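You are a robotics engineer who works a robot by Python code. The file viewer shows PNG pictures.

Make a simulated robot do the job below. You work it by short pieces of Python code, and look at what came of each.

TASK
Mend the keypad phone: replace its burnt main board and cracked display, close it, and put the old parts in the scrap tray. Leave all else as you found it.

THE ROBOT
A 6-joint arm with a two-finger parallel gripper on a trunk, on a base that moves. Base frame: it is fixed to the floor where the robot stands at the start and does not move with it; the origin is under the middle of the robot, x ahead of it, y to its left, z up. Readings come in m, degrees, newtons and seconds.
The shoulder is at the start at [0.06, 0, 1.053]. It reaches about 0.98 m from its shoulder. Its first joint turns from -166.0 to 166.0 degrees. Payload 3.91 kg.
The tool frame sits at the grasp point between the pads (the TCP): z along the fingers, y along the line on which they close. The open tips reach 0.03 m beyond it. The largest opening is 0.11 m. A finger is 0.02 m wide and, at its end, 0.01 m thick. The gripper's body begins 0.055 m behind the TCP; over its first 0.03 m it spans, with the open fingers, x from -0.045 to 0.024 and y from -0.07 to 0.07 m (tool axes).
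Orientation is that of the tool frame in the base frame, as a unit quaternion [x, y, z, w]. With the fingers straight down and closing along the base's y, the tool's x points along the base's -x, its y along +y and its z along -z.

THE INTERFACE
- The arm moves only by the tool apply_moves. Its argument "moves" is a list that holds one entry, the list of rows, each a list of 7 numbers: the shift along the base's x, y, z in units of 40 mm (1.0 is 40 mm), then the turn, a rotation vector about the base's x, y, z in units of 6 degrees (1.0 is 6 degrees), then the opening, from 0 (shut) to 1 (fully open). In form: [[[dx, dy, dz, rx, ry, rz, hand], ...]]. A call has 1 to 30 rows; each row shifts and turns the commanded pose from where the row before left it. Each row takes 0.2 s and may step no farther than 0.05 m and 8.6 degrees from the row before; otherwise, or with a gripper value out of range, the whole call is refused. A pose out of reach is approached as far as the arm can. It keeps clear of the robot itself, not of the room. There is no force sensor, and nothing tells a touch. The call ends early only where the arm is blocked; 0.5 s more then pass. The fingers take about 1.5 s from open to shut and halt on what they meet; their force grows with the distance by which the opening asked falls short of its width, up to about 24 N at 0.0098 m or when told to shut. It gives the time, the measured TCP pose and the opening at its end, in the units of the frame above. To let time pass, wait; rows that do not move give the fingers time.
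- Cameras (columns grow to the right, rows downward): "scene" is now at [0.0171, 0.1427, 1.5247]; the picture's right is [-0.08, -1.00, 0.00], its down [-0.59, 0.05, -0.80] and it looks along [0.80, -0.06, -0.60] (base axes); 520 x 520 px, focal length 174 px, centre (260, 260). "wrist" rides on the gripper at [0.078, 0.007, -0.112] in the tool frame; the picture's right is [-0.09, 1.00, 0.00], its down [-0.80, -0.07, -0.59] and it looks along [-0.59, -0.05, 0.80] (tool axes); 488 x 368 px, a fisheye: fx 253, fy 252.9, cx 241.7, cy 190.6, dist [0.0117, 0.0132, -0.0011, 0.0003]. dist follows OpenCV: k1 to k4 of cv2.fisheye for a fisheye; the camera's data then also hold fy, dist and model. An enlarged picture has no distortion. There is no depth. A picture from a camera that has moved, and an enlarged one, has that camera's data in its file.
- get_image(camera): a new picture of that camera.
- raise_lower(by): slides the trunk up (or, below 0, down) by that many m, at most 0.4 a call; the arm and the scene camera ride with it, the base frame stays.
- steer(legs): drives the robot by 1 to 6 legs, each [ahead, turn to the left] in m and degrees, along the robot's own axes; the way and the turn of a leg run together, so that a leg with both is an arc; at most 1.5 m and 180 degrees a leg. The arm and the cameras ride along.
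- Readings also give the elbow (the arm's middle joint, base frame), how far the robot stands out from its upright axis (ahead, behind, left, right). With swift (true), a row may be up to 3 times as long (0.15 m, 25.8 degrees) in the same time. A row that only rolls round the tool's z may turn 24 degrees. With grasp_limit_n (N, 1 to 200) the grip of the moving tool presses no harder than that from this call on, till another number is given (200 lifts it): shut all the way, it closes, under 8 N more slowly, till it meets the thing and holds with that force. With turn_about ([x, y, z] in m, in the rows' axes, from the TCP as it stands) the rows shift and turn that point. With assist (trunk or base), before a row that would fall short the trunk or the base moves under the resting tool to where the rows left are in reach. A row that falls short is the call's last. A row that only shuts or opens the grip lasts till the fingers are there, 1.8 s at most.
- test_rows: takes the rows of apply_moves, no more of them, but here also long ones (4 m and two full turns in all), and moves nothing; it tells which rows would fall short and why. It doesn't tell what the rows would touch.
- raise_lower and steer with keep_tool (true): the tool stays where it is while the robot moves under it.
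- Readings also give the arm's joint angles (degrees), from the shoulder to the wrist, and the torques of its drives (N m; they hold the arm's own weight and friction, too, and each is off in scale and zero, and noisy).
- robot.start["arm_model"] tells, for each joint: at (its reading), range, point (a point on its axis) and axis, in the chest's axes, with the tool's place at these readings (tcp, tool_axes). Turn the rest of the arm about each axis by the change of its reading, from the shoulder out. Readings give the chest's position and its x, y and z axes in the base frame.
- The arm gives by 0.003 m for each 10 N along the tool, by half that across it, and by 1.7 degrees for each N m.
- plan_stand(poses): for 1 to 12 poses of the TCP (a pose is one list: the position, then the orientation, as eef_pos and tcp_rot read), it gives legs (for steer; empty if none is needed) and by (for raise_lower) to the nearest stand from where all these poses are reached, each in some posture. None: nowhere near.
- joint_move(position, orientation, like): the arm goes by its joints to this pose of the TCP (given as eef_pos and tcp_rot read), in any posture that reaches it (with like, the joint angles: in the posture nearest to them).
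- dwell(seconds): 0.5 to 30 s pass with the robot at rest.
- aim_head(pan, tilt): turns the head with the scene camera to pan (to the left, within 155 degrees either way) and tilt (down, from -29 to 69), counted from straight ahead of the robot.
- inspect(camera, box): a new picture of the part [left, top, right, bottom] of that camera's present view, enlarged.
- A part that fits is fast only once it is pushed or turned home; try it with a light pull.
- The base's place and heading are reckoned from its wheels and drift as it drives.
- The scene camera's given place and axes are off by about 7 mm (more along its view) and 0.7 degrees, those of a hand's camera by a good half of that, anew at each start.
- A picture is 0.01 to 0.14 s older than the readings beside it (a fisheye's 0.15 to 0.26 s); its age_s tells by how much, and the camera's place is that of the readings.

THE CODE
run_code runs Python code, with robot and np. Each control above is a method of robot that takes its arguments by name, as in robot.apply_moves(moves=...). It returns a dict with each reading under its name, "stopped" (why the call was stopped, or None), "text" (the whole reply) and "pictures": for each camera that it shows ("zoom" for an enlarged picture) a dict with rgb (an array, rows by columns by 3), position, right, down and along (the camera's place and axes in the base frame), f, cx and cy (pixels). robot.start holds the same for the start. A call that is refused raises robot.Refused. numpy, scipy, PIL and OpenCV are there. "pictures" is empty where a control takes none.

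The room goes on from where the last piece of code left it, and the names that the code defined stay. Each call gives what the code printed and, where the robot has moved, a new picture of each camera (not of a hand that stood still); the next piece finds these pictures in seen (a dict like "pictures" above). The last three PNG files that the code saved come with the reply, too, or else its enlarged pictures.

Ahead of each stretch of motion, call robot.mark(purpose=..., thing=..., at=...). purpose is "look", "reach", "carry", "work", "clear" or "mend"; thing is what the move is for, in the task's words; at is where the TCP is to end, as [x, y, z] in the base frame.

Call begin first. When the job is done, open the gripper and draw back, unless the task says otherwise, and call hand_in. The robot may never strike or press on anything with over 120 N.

Request:
begin()

```text
The code runs in /workdir/runs/start0.
time_s: 0.0
eef_pos: [0.4671, -0.1647, 0.9945]
tcp_rot: [0.0, 1.0, 0.0, 0.0]
width: 0.1102
joint angles: [21.7, 15.8, 0.0, 117.9, 0.0, 46.3, -21.7]
joint torques: [1.13, -13.44, 0.0, -7.25, -0.32, -0.26, 0.09]
elbow: [0.1937, -0.0539, 1.4313]
trunk travel left (down, up): [-0.478, 0.132]
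robot x, y, heading: [0.0004, -0.0018, 0.0]
stands out: [0.525, 0.26, 0.263, 0.263]
chest position: [0.0004, -0.0002, 1.0534]
chest axes: [[1.0, 0.0, -0.0001], [0.0, 1.0, 0.0], [0.0001, 0.0, 1.0]]
head pan, tilt: [-4.5, 36.6]
at 0 s; pictures: scene, wrist
```

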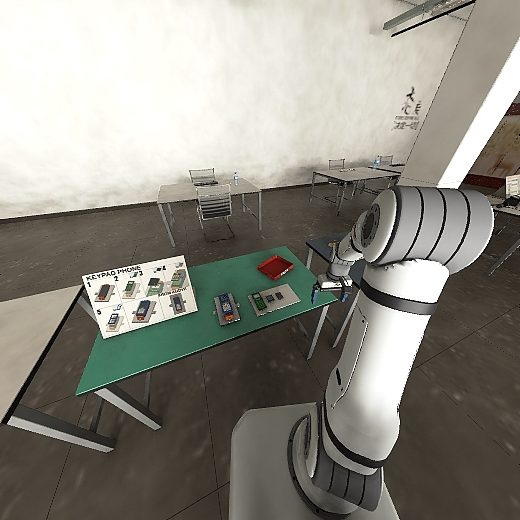

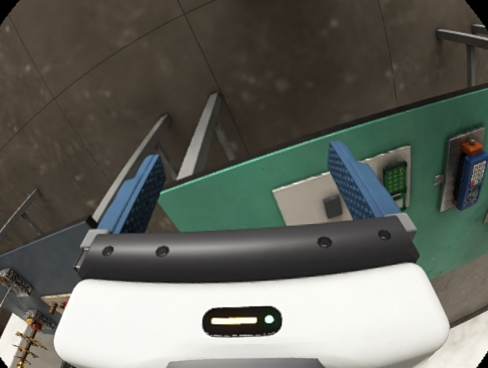

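```python
from PIL import Image
print(robot.start.keys())
print(robot.start["arm_model"])
def sv(p,name,scale=1):
    im=Image.fromarray(p['rgb'])
    if scale!=1: im=im.resize((int(im.width*scale),int(im.height*scale)),Image.LANCZOS)
    im.save(name)
r=robot.inspect(camera="scene",box=[75,245,205,345]); z1=r['pictures']['zoom']; sv(z1,'a.png',2)
print({k:v for k,v in z1.items() if k!='rgb'}, z1['rgb'].shape)
r=robot.inspect(camera="scene",box=[205,245,305,345]); z2=r['pictures']['zoom']; sv(z2,'b.png',2)
print({k:v for k,v in z2.items() if k!='rgb'})
```

```text
dict_keys(['stopped', 'text', 'time_s', 'eef_pos', 'tcp_rot', 'width', 'joint angles', 'joint torques', 'elbow', 'trunk travel left (down, up)', 'robot x, y, heading', 'stands out', 'chest position', 'chest axes', 'head pan, tilt', 'pictures', 'arm_model'])
{'at': [21.75, 15.85, 0.0, 117.86, -0.01, 46.29, -21.74], 'range': [[-164.0, 164.0], [-84.0, 118.0], [0.0, 0.0], [2.0, 147.0], [-164.0, 164.0], [-115.0, 115.0], [-172.0, 172.0]], 'point': [[0.0599, 0.0, -0.1598], [0.0599, 0.0, 0.0002], [0.0903, -0.0121, 0.1156], [0.1951, -0.0539, 0.3747], [0.2988, -0.0953, 0.3202], [0.4678, -0.1627, 0.1464], [0.4678, -0.1627, 0.0764]], 'axis': [[0.0001, 0.0, -1.0], [0.3705, 0.9288, 0.0], [0.0, 0.0, 0.0], [0.3705, 0.9288, 0.0], [0.6715, -0.2678, -0.6909], [0.3704, 0.9289, -0.0001], [0.0001, -0.0001, -1.0]], 'slides': [False, False, False, False, False, False, False], 'tcp': [0.4678, -0.1627, -0.0586], 'tool_axes': [[-1.0, 0.0, -0.0001], [0.0, 1.0, -0.0001], [0.0001, -0.0001, -1.0]]}
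{'position': array([0.0171, 0.1427, 1.5247]), 'right': array([-0.0778, -0.997 ,  0.    ]), 'down': array([-0.5946,  0.0464, -0.8027]), 'along': array([ 0.8003, -0.0625, -0.5964]), 'f': 697.5, 'cx': 740.0, 'cy': 120.0, 'age_s': 0.017} (520, 520, 3)
{'position': array([0.0171, 0.1427, 1.5247]), 'right': array([-0.0778, -0.997 ,  0.    ]), 'down': array([-0.5946,  0.0464, -0.8027]), 'along': array([ 0.8003, -0.0625, -0.5964]), 'f': 906.8, 'cx': 286.0, 'cy': 78.0, 'age_s': 0.017}
at 0 s; pictures: a.png, b.png
```

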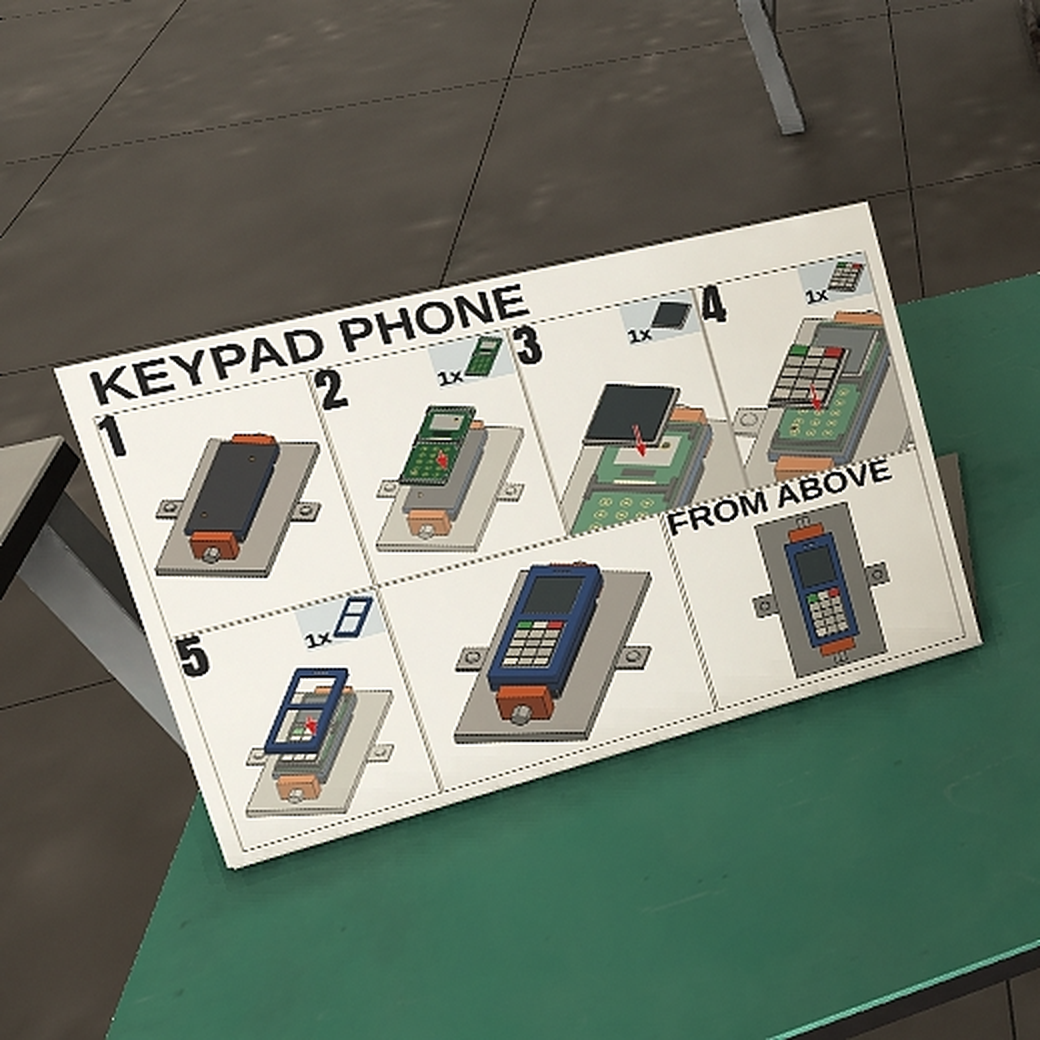

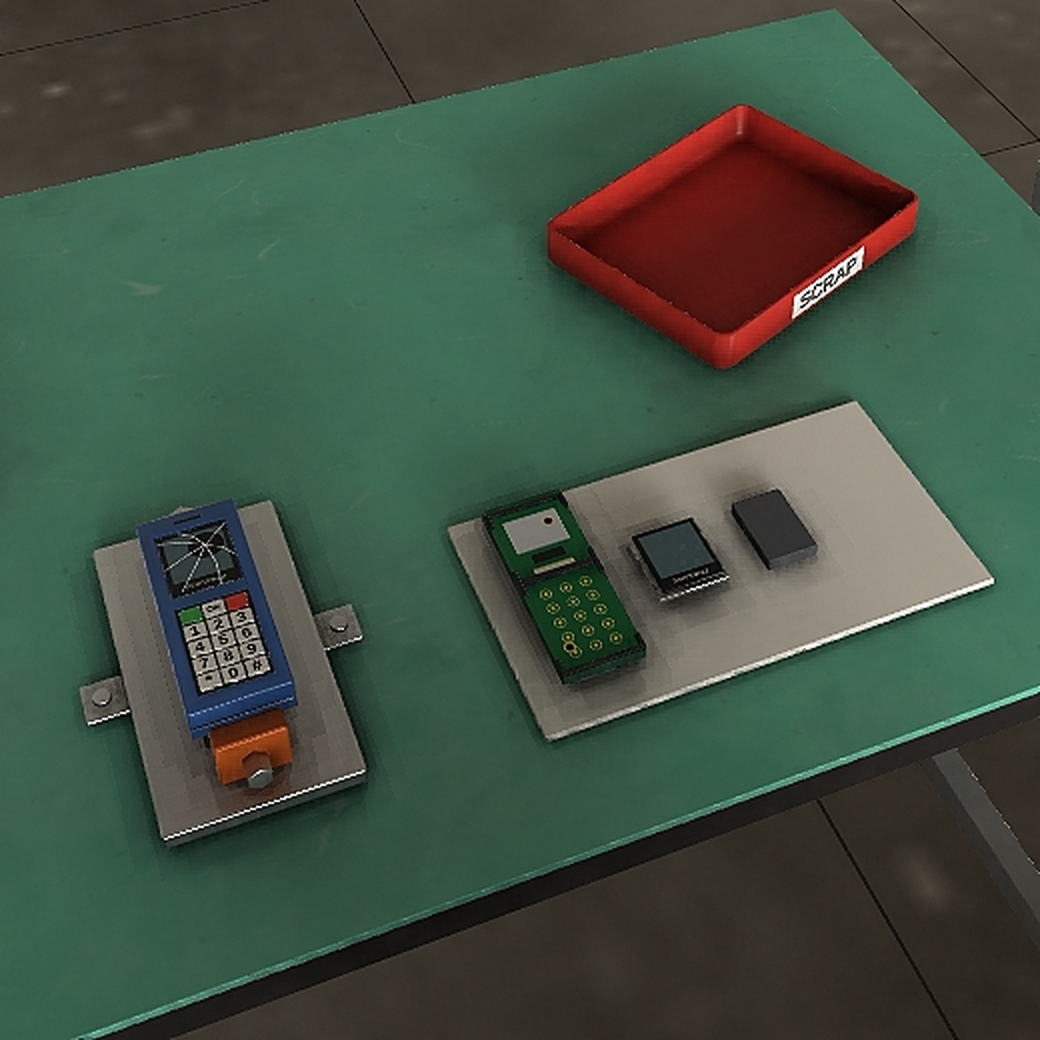

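```python
def zoom(cam,box,name=None,scale=2):
    r=robot.inspect(camera=cam,box=[float(b) for b in box]); z=r['pictures']['zoom']
    if name: sv(z,name,scale)
    return z
zoom("scene",[82,270,150,338],'a.png')
zoom("scene",[135,265,203,333],'b.png')
zoom("scene",[208,284,258,334],'c.png')
```

```text
at 0 s; pictures: a.png, b.png, c.png
```

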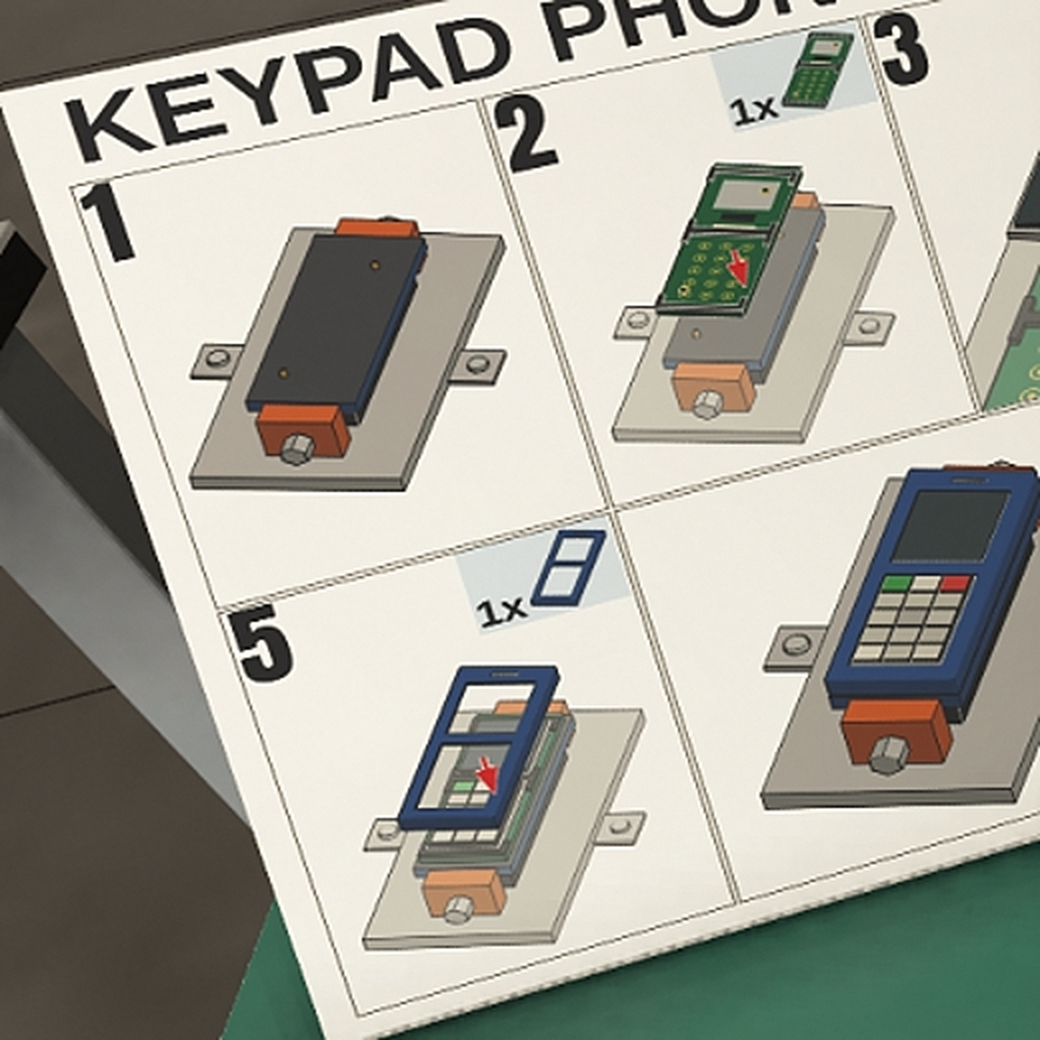

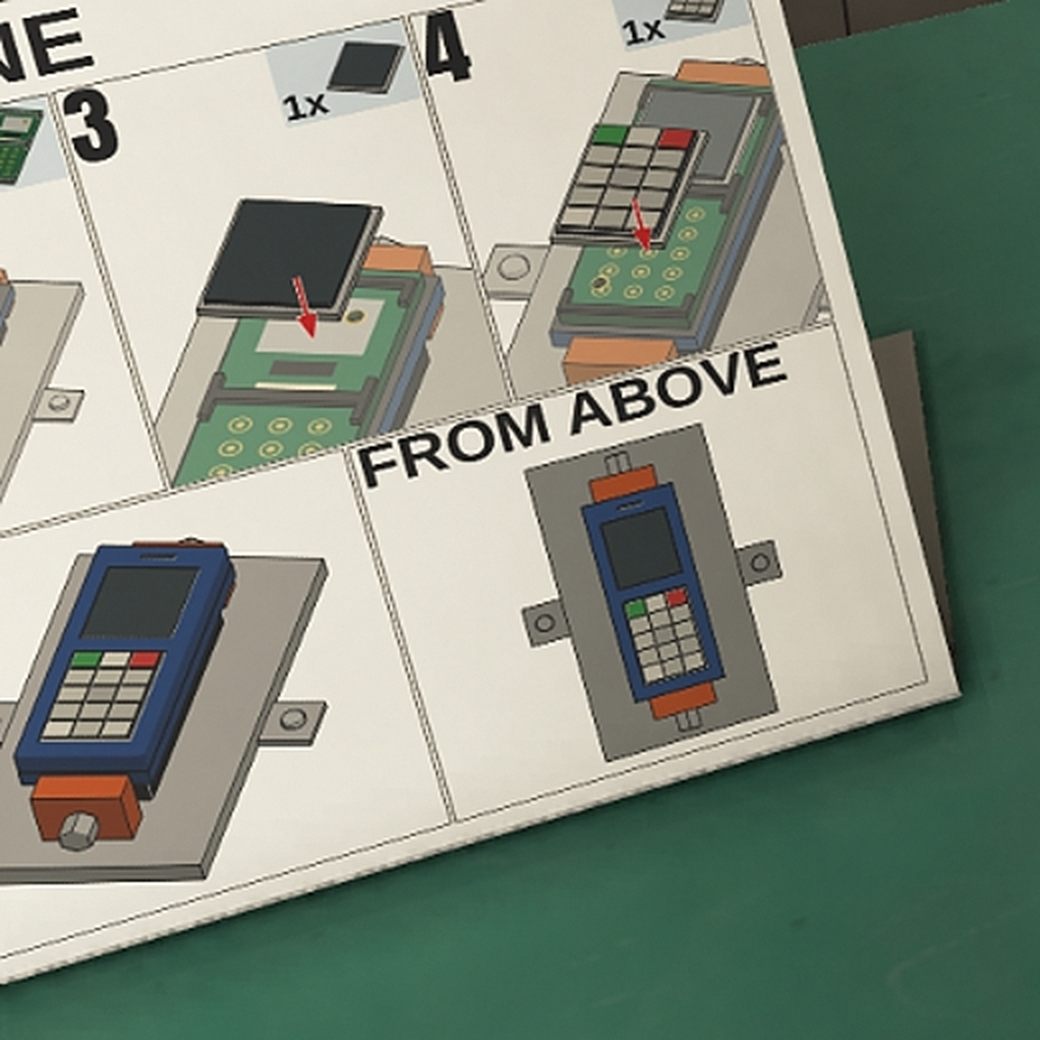

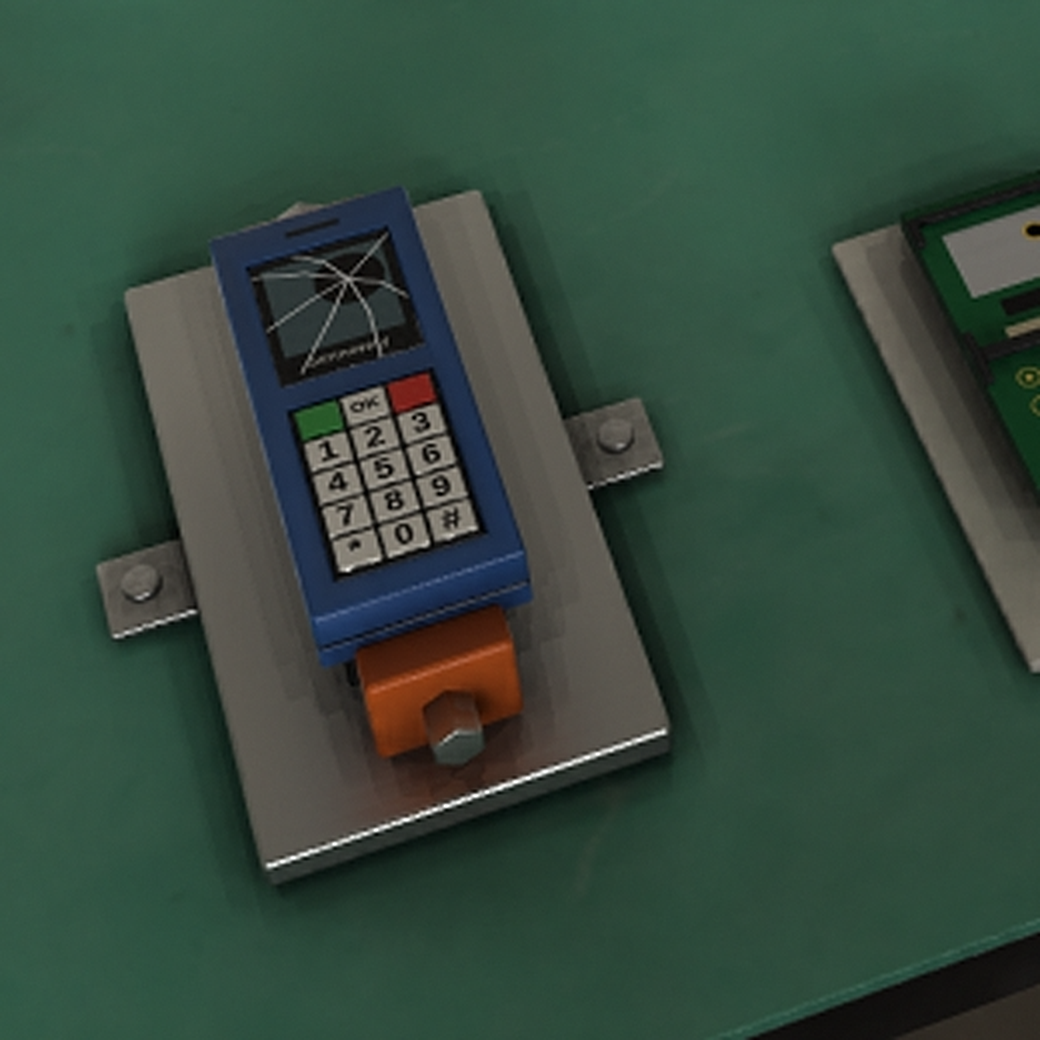

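```python
zs_mat=zoom("scene",[245,275,305,335],'a.png')
zw=zoom("wrist",[300,100,488,288],'b.png')
print({k:v for k,v in zw.items() if k!='rgb'}, zw['rgb'].shape)
w0=robot.get_image(camera='wrist')['pictures']['wrist']
print({k:v for k,v in w0.items() if k!='rgb'})
sv(w0,'c.png',2.5)
```

```text
{'position': array([ 0.3897, -0.1563,  1.1065]), 'right': array([ 0.0857,  0.9963, -0.    ]), 'down': array([ 0.8012, -0.0689,  0.5945]), 'along': array([ 0.5923, -0.051 , -0.8041]), 'f': 380.7, 'cx': -89.6, 'cy': 234.8, 'age_s': 0.19} (488, 488, 3)
{'position': array([ 0.3897, -0.1563,  1.1065]), 'right': array([ 0.0857,  0.9963, -0.    ]), 'down': array([ 0.8012, -0.0689,  0.5945]), 'along': array([ 0.5923, -0.051 , -0.8041]), 'f': 253.0, 'cx': 241.7, 'cy': 190.6, 'fy': 252.9, 'dist': array([ 0.0117,  0.0132, -0.0011,  0.0003]), 'model': 'fisheye', 'age_s': 0.19}
at 0 s; pictures: a.png, b.png, c.png
```

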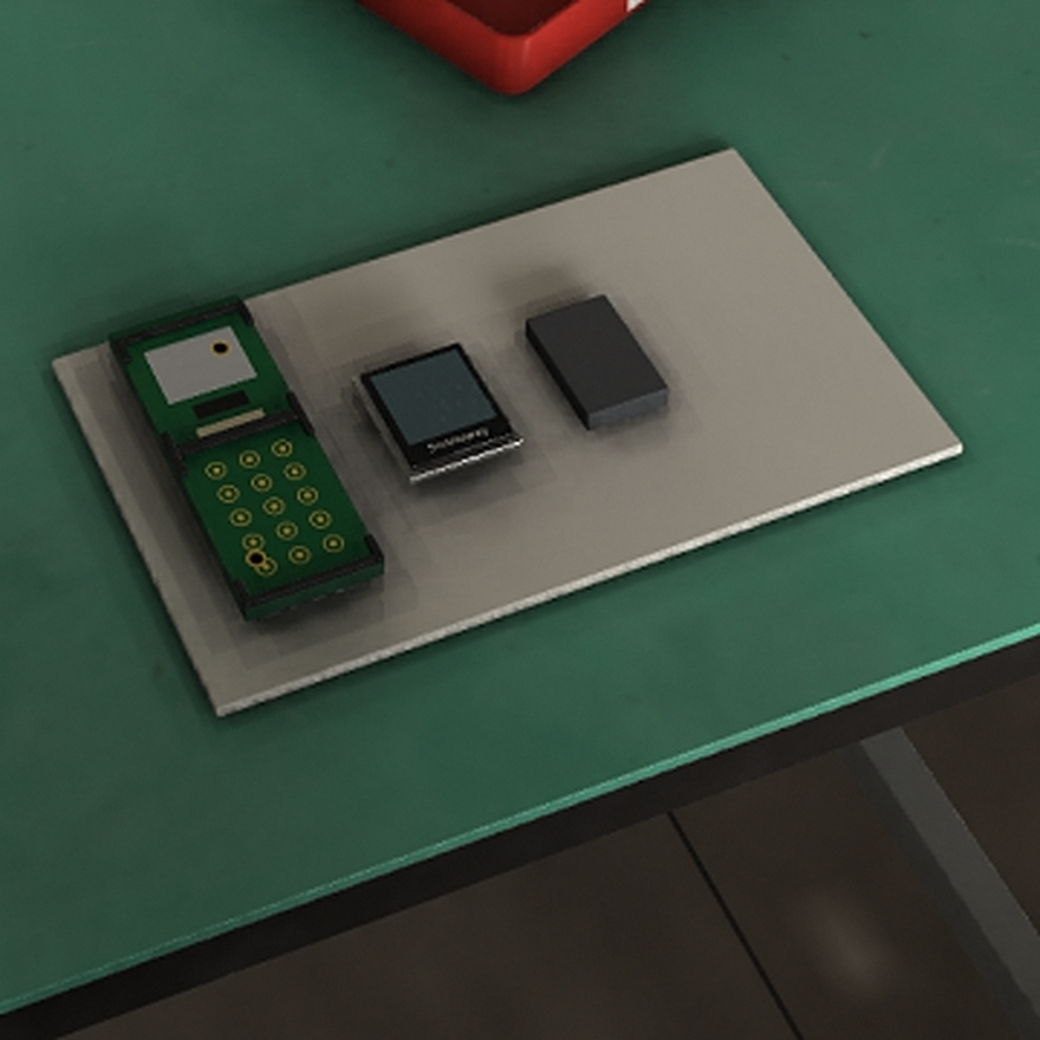

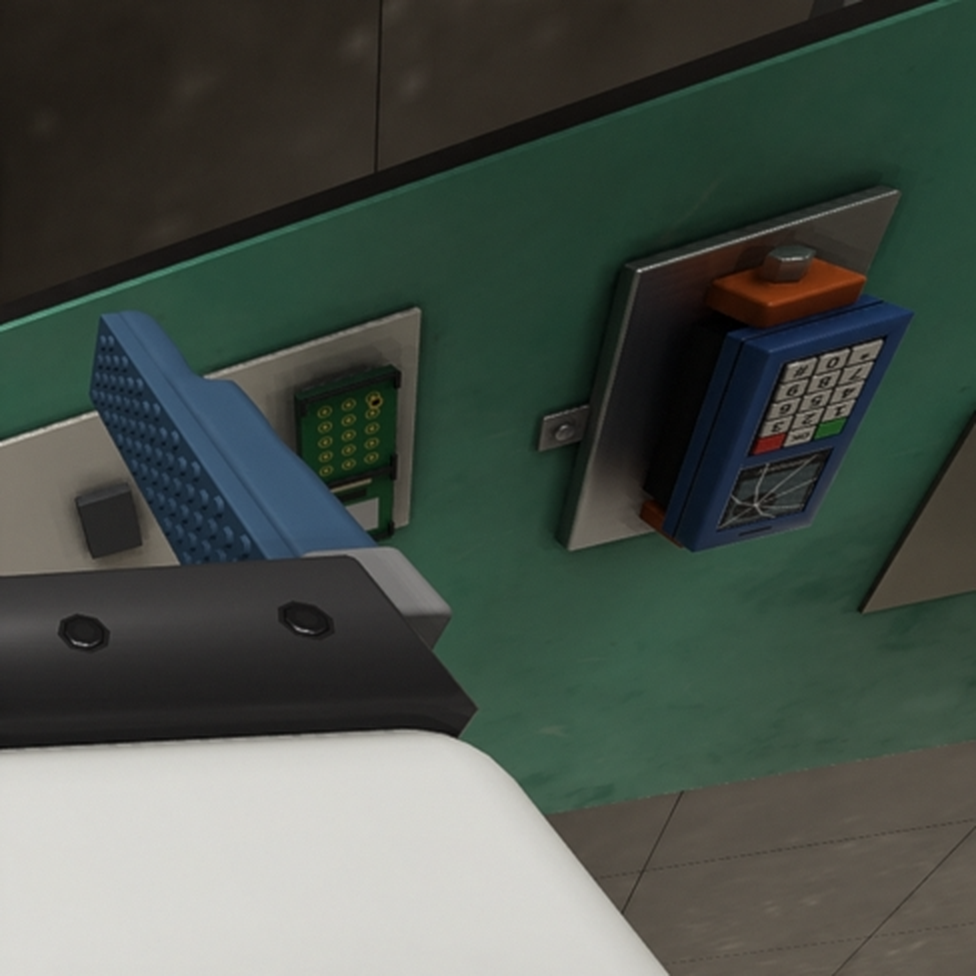

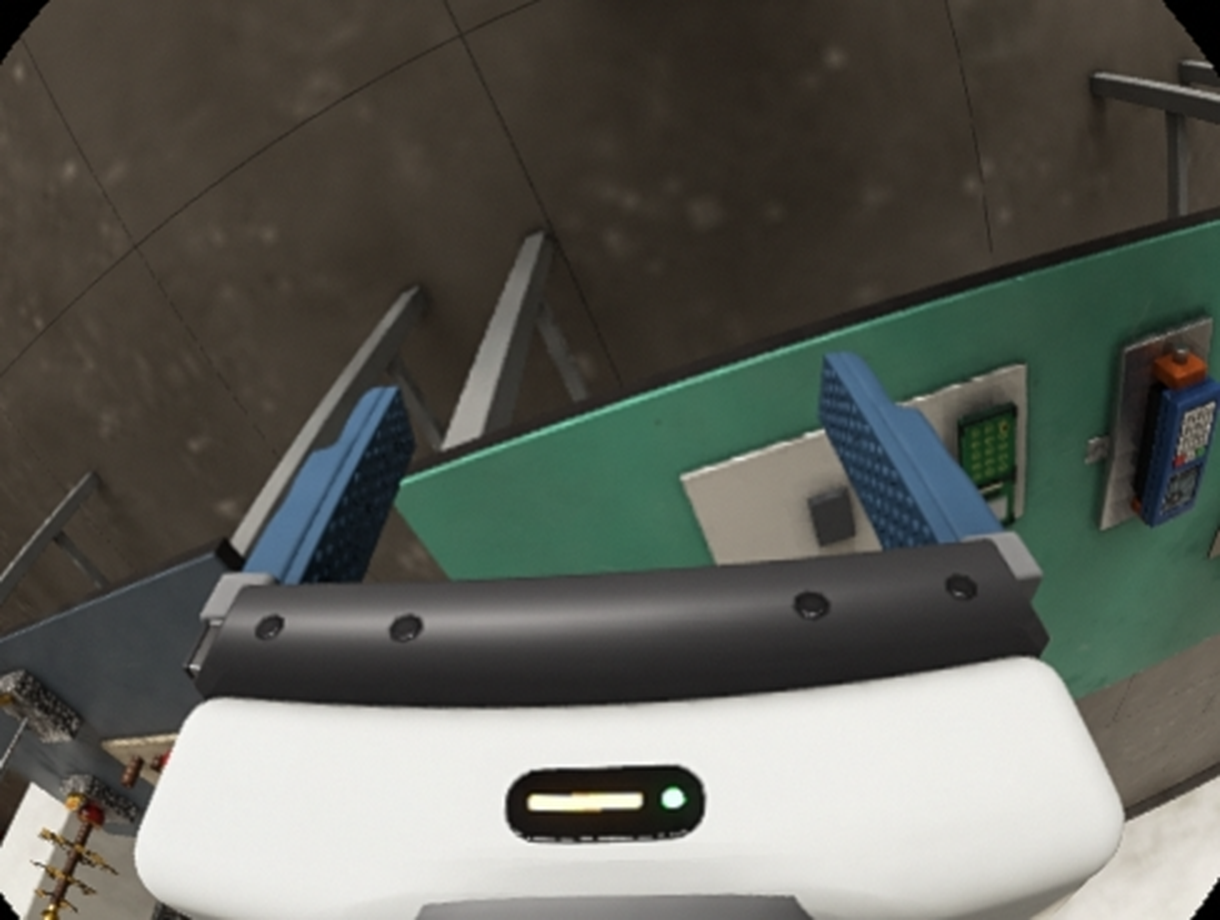

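```python
import cv2
from scipy.spatial.transform import Rotation as R
np.set_printoptions(precision=4,suppress=True,linewidth=160)
def ray(p,u,v,s=2):
    u=u/s; v=v/s
    if 'dist' in p:
        xy=cv2.fisheye.undistortPoints(np.array([[[u,v]]],float),np.array([[p['f'],0,p['cx']],[0,p['fy'],p['cy']],[0,0,1]]),np.array(p['dist']))[0,0]
        x,y=xy
    else:
        x=(u-p['cx'])/p['f']; y=(v-p['cy'])/p['f']
    d=np.array(p['along'])+x*np.array(p['right'])+y*np.array(p['down'])
    return np.array(p['position']),d/np.linalg.norm(d)
def proj(p,X,s=2):
    X=np.atleast_2d(X)-np.array(p['position'])
    z=X@np.array(p['along']); x=X@np.array(p['right'])/z; y=X@np.array(p['down'])/z
    if 'dist' in p:
        r=np.hypot(x,y); th=np.arctan(r); k=p['dist']
        thd=th*(1+k[0]*th**2+k[1]*th**4+k[2]*th**6+k[3]*th**8)
        x=x*thd/r; y=y*thd/r
        return np.c_[p['cx']+p['f']*x,p['cy']+p['fy']*y]*s
    return np.c_[p['cx']+p['f']*x,p['cy']+p['f']*y]*s
def tri(rays):
    A=np.zeros((3,3));b=np.zeros(3)
    for o,d in rays:
        M=np.eye(3)-np.outer(d,d);A+=M;b+=M@o
    X=np.linalg.solve(A,b)
    return X,[round(float(np.linalg.norm(np.cross(X-o,d))),4) for o,d in rays]
def onz(p,u,v,z,s=2):
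    o,d=ray(p,u,v,s); return o+d*(z-o[2])/d[2]
zs_ph=zoom("scene",[208,284,258,334])
for n,a,b in [('plNR',(667,730),(627,266)),('plNL',(267,866),(898,189)),('plFR',(480,191),(569,549)),('phNL',(315,620),(913,312)),('phNR',(523,551),(770,351)),('phFR',(403,187),(693,550)),('phFL',(210,240),(809,526)),('bolt',(615,433),(565,432))]:
    print(n,*tri([ray(zs_ph,*a),ray(zw,*b)]))
for n,a,b in [('matNL',(219,710),(419,308)),('hole',(257,558),(376,401)),('blkNL',(586,414),(132,492)),('blkNR',(668,388),(81,504)),('blkFL',(526,320),(142,547)),('blkFR',(605,295),(92,558))]:
    print(n,*tri([ray(zs_mat,*a),ray(zw,*b)]))
```

```text
plNR [0.5517 0.2021 0.7665] [0.0033, 0.0033]
plNL [0.5221 0.2945 0.7697] [0.0051, 0.0051]
plFR [0.7259 0.255  0.7723] [0.0042, 0.0042]
phNL [0.5584 0.2811 0.8118] [0.0052, 0.0052]
phNR [0.5725 0.2332 0.8129] [0.0045, 0.0045]
phFR [0.6912 0.2693 0.8125] [0.0041, 0.0041]
phFL [0.6786 0.3183 0.8117] [0.005, 0.005]
bolt [0.6425 0.2164 0.7681] [0.0044, 0.0044]
matNL [0.5636 0.1131 0.7674] [0.0042, 0.0042]
hole [0.6046 0.0983 0.7833] [0.0038, 0.0038]
blkNL [ 0.6544 -0.0109  0.7809] [0.0037, 0.0037]
blkNR [ 0.6593 -0.0381  0.7838] [0.0027, 0.0027]
blkFL [0.6963 0.0018 0.78  ] [0.0037, 0.0037]
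blkFR [ 0.7032 -0.0257  0.7807] [0.0027, 0.0027]
at 0 s; pictures: 010_zoom.png
```

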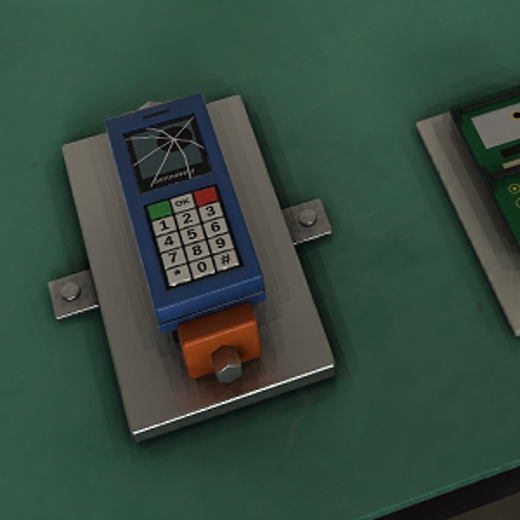

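```python
zt=0.762
print('tray bottom near',onz(z2,725,368,zt),'left',onz(z2,549,262,zt),'right',onz(z2,915,228,zt))
for h in (0.02,0.025,0.03):
    print(h,[onz(z2,*q,zt+h) for q in [(727,335),(549,222),(742,106),(918,195)]])
print('edge',onz(z2,80,1038,zt),onz(z2,1038,688,zt),'far corner',onz(z2,835,10,zt))
print('mat',[onz(zs_mat,*q,0.766) for q in [(219,710),(962,445),(733,149),(53,359)]])
print('board',[onz(zs_mat,*q,0.784) for q in [(247,605),(384,560),(243,299),(111,338)]])
print('disp',[onz(zs_mat,*q,0.784) for q in [(414,476),(522,436),(459,343),(358,376)]])
print('card',[onz(z1,*q,zt) for q in [(233,868),(982,643)]])
s0=robot.start['pictures']['scene']
print('base front', [onz(s0,u,v,0.3,1) for u,v in [(246,411),(320,402)]])
yaw=17
def quat(yaw,tilt=0):
    return (R.from_euler('z',yaw,degrees=True)*R.from_euler('y',tilt,degrees=True)*R.from_quat([0,1,0,0])).as_quat()
poses=[[0.625,0.275,0.83],[0.66,0.29,0.90],[0.64,0.09,0.81],[0.70,-0.09,0.80],[0.88,-0.03,0.81],[0.88,-0.03,0.88]]
r=robot.plan_stand(poses=[p+list(quat(17)) for p in poses]); print(r['text'])
```

```text
tray bottom near [ 0.8174 -0.0133  0.762 ] left [0.9259 0.0868 0.762 ] right [ 0.9421 -0.1598  0.762 ]
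0.02 [array([ 0.825 , -0.0146,  0.782 ]), array([0.9427, 0.0855, 0.782 ]), array([ 1.0639, -0.0607,  0.782 ]), array([ 0.9522, -0.1619,  0.782 ])]
0.025 [array([ 0.8196, -0.0136,  0.787 ]), array([0.9364, 0.0859, 0.787 ]), array([ 1.0568, -0.0593,  0.787 ]), array([ 0.9459, -0.1599,  0.787 ])]
0.03 [array([ 0.8142, -0.0125,  0.792 ]), array([0.9302, 0.0863, 0.792 ]), array([ 1.0498, -0.0579,  0.792 ]), array([ 0.9397, -0.1578,  0.792 ])]
edge [0.4285 0.3209 0.762 ] [ 0.5726 -0.137   0.762 ] far corner [ 1.2174 -0.1597  0.762 ]
mat [array([0.5595, 0.1124, 0.766 ]), array([ 0.6402, -0.1315,  0.766 ]), array([ 0.7787, -0.0857,  0.766 ]), array([0.6991, 0.1579, 0.766 ])]
board [array([0.5824, 0.1024, 0.784 ]), array([0.5955, 0.0601, 0.784 ]), array([0.704 , 0.0947, 0.784 ]), array([0.6904, 0.1386, 0.784 ])]
disp [array([0.6266, 0.0473, 0.784 ]), array([0.6397, 0.0116, 0.784 ]), array([0.6795, 0.0263, 0.784 ]), array([0.6681, 0.0604, 0.784 ])]
card [array([0.4966, 0.8193, 0.762 ]), array([0.6214, 0.4252, 0.762 ])]
base front [array([0.2938, 0.1974, 0.3   ]), array([ 0.3006, -0.2176,  0.3   ])]
legs: [[0.225, 0.0]]
by: 0.0
at 0 s; pictures: scene, wrist
```

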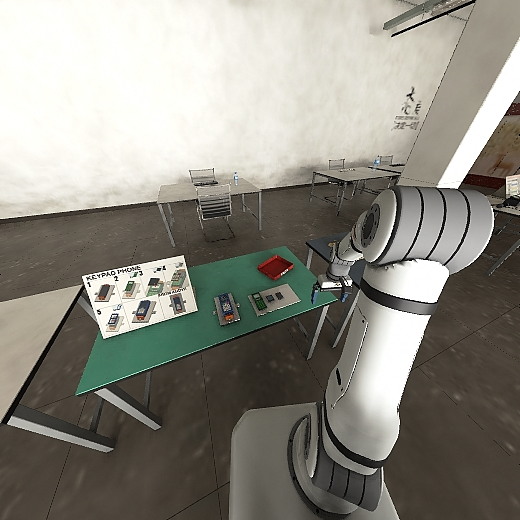

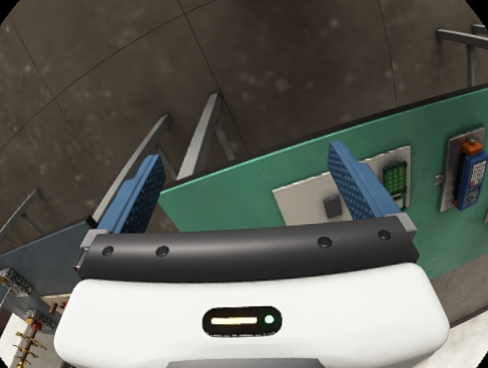

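```python
fL0=zoom("wrist",[110,140,190,220],'a.png')
fR0=zoom("wrist",[310,130,390,210],'b.png')
for f in (fL0,fR0): print({k:v for k,v in f.items() if k!='rgb'})
st=robot.start
def toolT(r):
    return np.array(r['eef_pos']),R.from_quat(r['tcp_rot']).as_matrix()
p,Rt=toolT(st)
print(st['eef_pos'],st['tcp_rot'],st['width'])
print('cam in tool',Rt.T@(w0['position']-p),Rt.T@w0['right'],Rt.T@w0['down'],Rt.T@w0['along'])
for sy,f in ((-1,fL0),(1,fR0)):
    pts=np.array([[sx*0.01,sy*(0.0551+t),z] for sx in (1,-1) for t in (0,0.01) for z in (0.03,)])
    print(pts,proj(f,p+pts@Rt.T))
```

```text
{'position': array([ 0.3897, -0.1563,  1.1065]), 'right': array([ 0.0857,  0.9963, -0.    ]), 'down': array([ 0.8012, -0.0689,  0.5945]), 'along': array([ 0.5923, -0.051 , -0.8041]), 'f': 1314.5, 'cx': 760.4, 'cy': 305.9, 'age_s': 0.19}
{'position': array([ 0.3897, -0.1563,  1.1065]), 'right': array([ 0.0857,  0.9963, -0.    ]), 'down': array([ 0.8012, -0.0689,  0.5945]), 'along': array([ 0.5923, -0.051 , -0.8041]), 'f': 1230.6, 'cx': -341.3, 'cy': 359.9, 'age_s': 0.19}
[0.4671, -0.1647, 0.9945] [0.0, 1.0, 0.0, 0.0] 0.1102
cam in tool [ 0.0774  0.0084 -0.112 ] [-0.0857  0.9963  0.    ] [-0.8012 -0.0689 -0.5945] [-0.5923 -0.051   0.8041]
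[[ 0.01   -0.0551  0.03  ]
 [ 0.01   -0.0651  0.03  ]
 [-0.01   -0.0551  0.03  ]
 [-0.01   -0.0651  0.03  ]] [[560.2268 176.6518]
 [397.3978 189.5329]
 [654.1169 456.1157]
 [502.3723 467.2577]]
[[ 0.01    0.0551  0.03  ]
 [ 0.01    0.0651  0.03  ]
 [-0.01    0.0551  0.03  ]
 [-0.01    0.0651  0.03  ]] [[165.8565 174.1667]
 [330.8812 161.1119]
 [130.1995 454.796 ]
 [283.1238 443.5674]]
at 0 s; pictures: a.png, b.png
```

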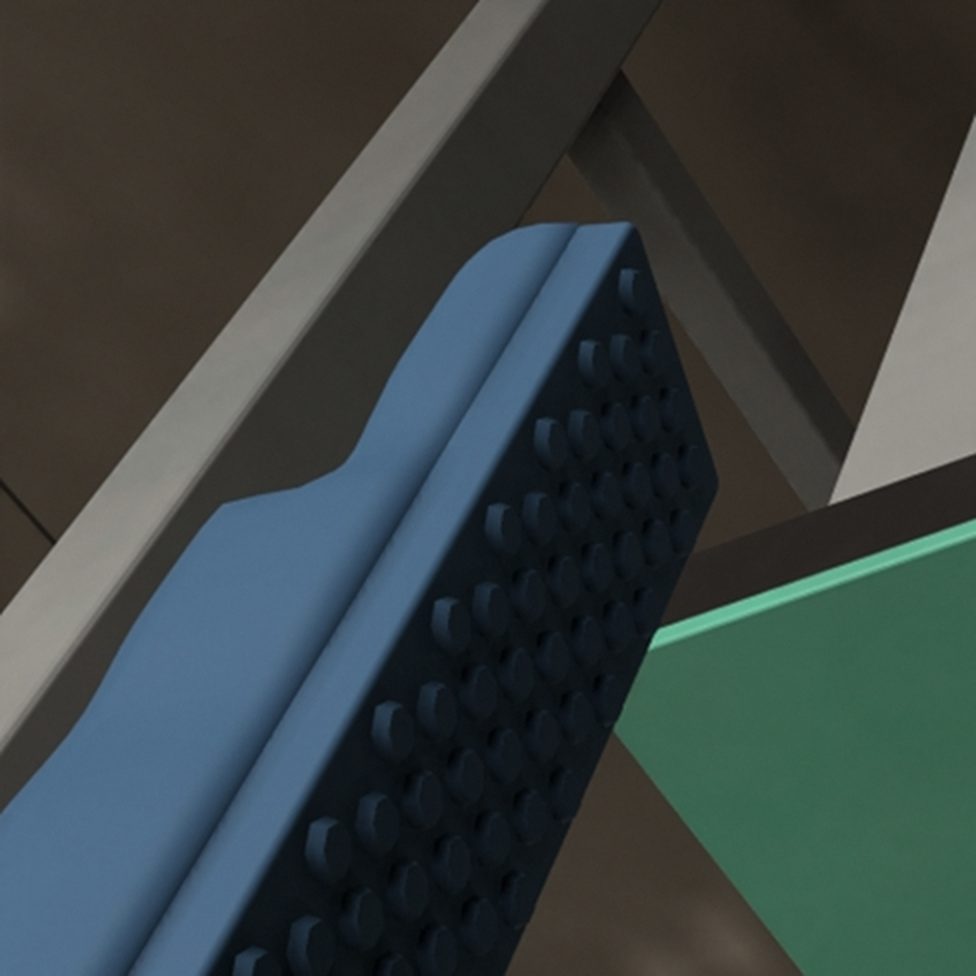

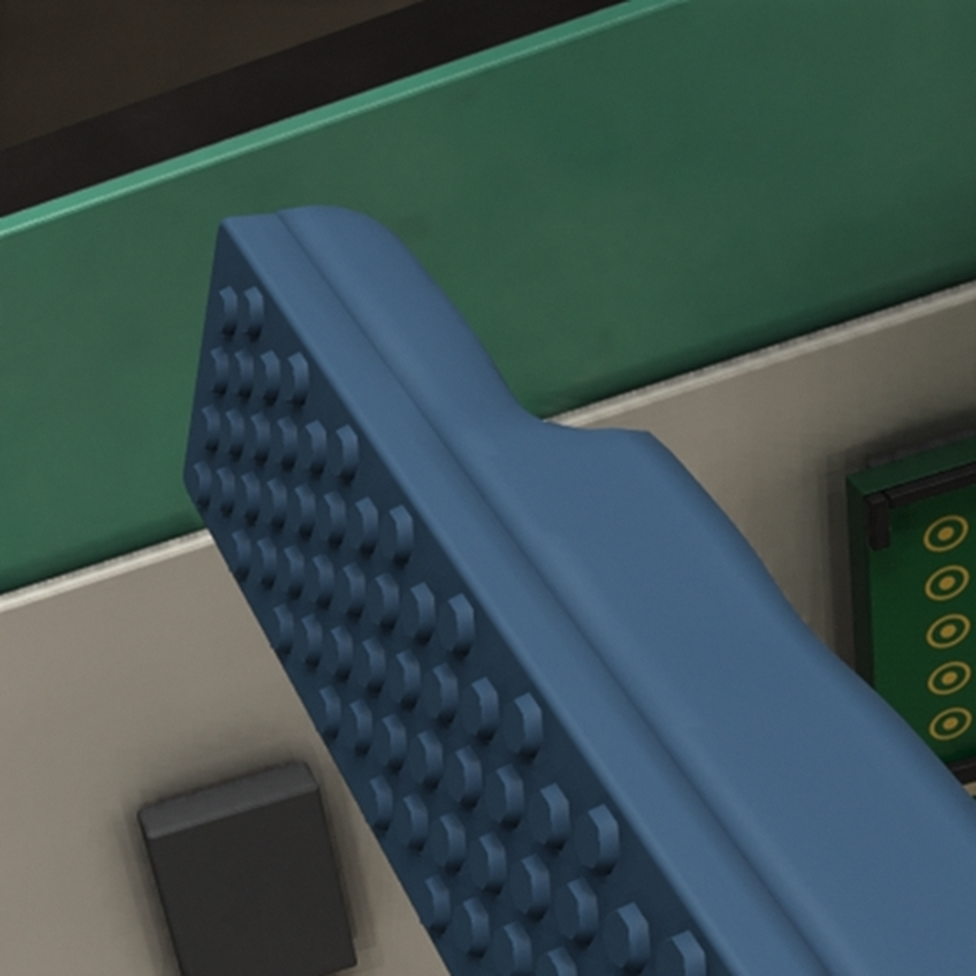

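```python
robot.mark(purpose="reach",thing="keypad phone's front cover",at=[0.657,-0.165,0.995])
r=robot.steer(legs=[[0.19,0.0]])
print(r['text'])
print({k:v for k,v in r.items() if k not in('pictures','text')})
views={}
def grab(name):
    g=robot.get_image(camera='wrist')
    views[name]=dict(r={k:v for k,v in g.items() if k!='pictures'},w=g['pictures']['wrist'])
    return g
g=grab('v1'); print(g.keys()); print({k:v for k,v in g['pictures']['wrist'].items() if k!='rgb'})
```

```text
time_s: 2.0
eef_pos: [0.6563, -0.1616, 0.9947]
tcp_rot: [0.0, 1.0, 0.0, 0.0]
width: 0.1102
joint angles: [21.7, 15.8, 0.0, 117.9, 0.0, 46.3, -21.7]
joint torques: [1.51, -12.99, -0.5, -8.3, -0.26, -0.29, 0.06]
elbow: [0.3871, -0.0515, 1.4284]
trunk travel left (down, up): [-0.478, 0.132]
robot x, y, heading: [0.1894, 0.0012, -0.2]
stands out: [0.525, 0.26, 0.263, 0.263]
chest position: [0.1895, 0.0007, 1.053]
chest axes: [[1.0, -0.0006, -0.0005], [0.0006, 1.0, 0.0], [0.0005, 0.0, 1.0]]
head pan, tilt: [-4.5, 36.6]
{'stopped': None, 'time_s': 2.0, 'eef_pos': [0.6563, -0.1616, 0.9947], 'tcp_rot': [0.0, 1.0, 0.0, 0.0], 'width': 0.1102, 'joint angles': [21.7, 15.8, 0.0, 117.9, 0.0, 46.3, -21.7], 'joint torques': [1.51, -12.99, -0.5, -8.3, -0.26, -0.29, 0.06], 'elbow': [0.3871, -0.0515, 1.4284], 'trunk travel left (down, up)': [-0.478, 0.132], 'robot x, y, heading': [0.1894, 0.0012, -0.2], 'stands out': [0.525, 0.26, 0.263, 0.263], 'chest position': [0.1895, 0.0007, 1.053], 'chest axes': [[1.0, -0.0006, -0.0005], [0.0006, 1.0, 0.0], [0.0005, 0.0, 1.0]], 'head pan, tilt': [-4.5, 36.6]}
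dict_keys(['stopped', 'text', 'taken', 'pictures'])
{'position': array([ 0.5811, -0.1556,  1.1061]), 'right': array([ 0.0881,  0.9961, -0.0011]), 'down': array([ 0.8011, -0.0702,  0.5944]), 'along': array([ 0.5921, -0.0533, -0.8041]), 'f': 253.0, 'cx': 241.7, 'cy': 190.6, 'fy': 252.9, 'dist': array([ 0.0117,  0.0132, -0.0011,  0.0003]), 'model': 'fisheye', 'age_s': 0.182}
at 2 s; pictures: scene, wrist
```

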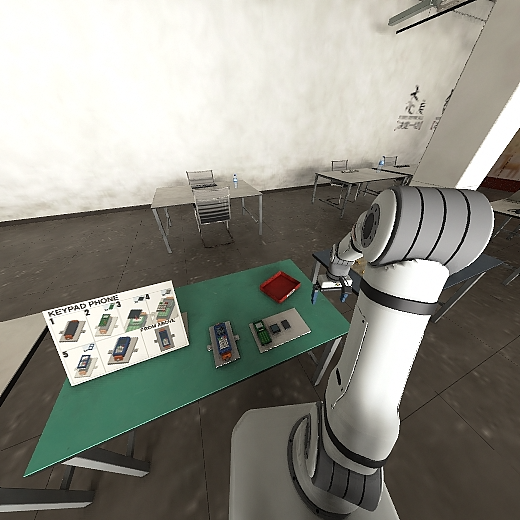

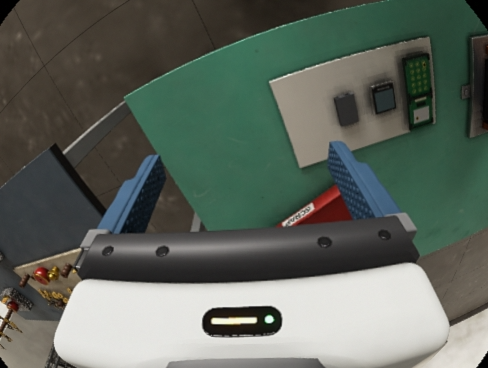

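```python
print(g['taken'], g['text'])
v1_board=zoom("wrist",[375,45,460,130],'a.png')
v1_disp=zoom("wrist",[325,65,405,145],'b.png')
s1_ph=zoom("scene",[195,315,255,375],'c.png')
s1_mat=zoom("scene",[245,295,315,365])
s1_tray=zoom("scene",[250,260,310,320])
v1_ph=zoom("wrist",[388,30,488,140])
print({k:v for k,v in s1_ph.items() if k!='rgb'})
```

```text
taken
{'position': array([0.2067, 0.1437, 1.5247]), 'right': array([-0.0784, -0.9969,  0.    ]), 'down': array([-0.5949,  0.0468, -0.8025]), 'along': array([ 0.8   , -0.0629, -0.5967]), 'f': 1511.3, 'cx': 563.3, 'cy': -476.7, 'age_s': 0.043}
at 2 s; pictures: a.png, b.png, c.png
```

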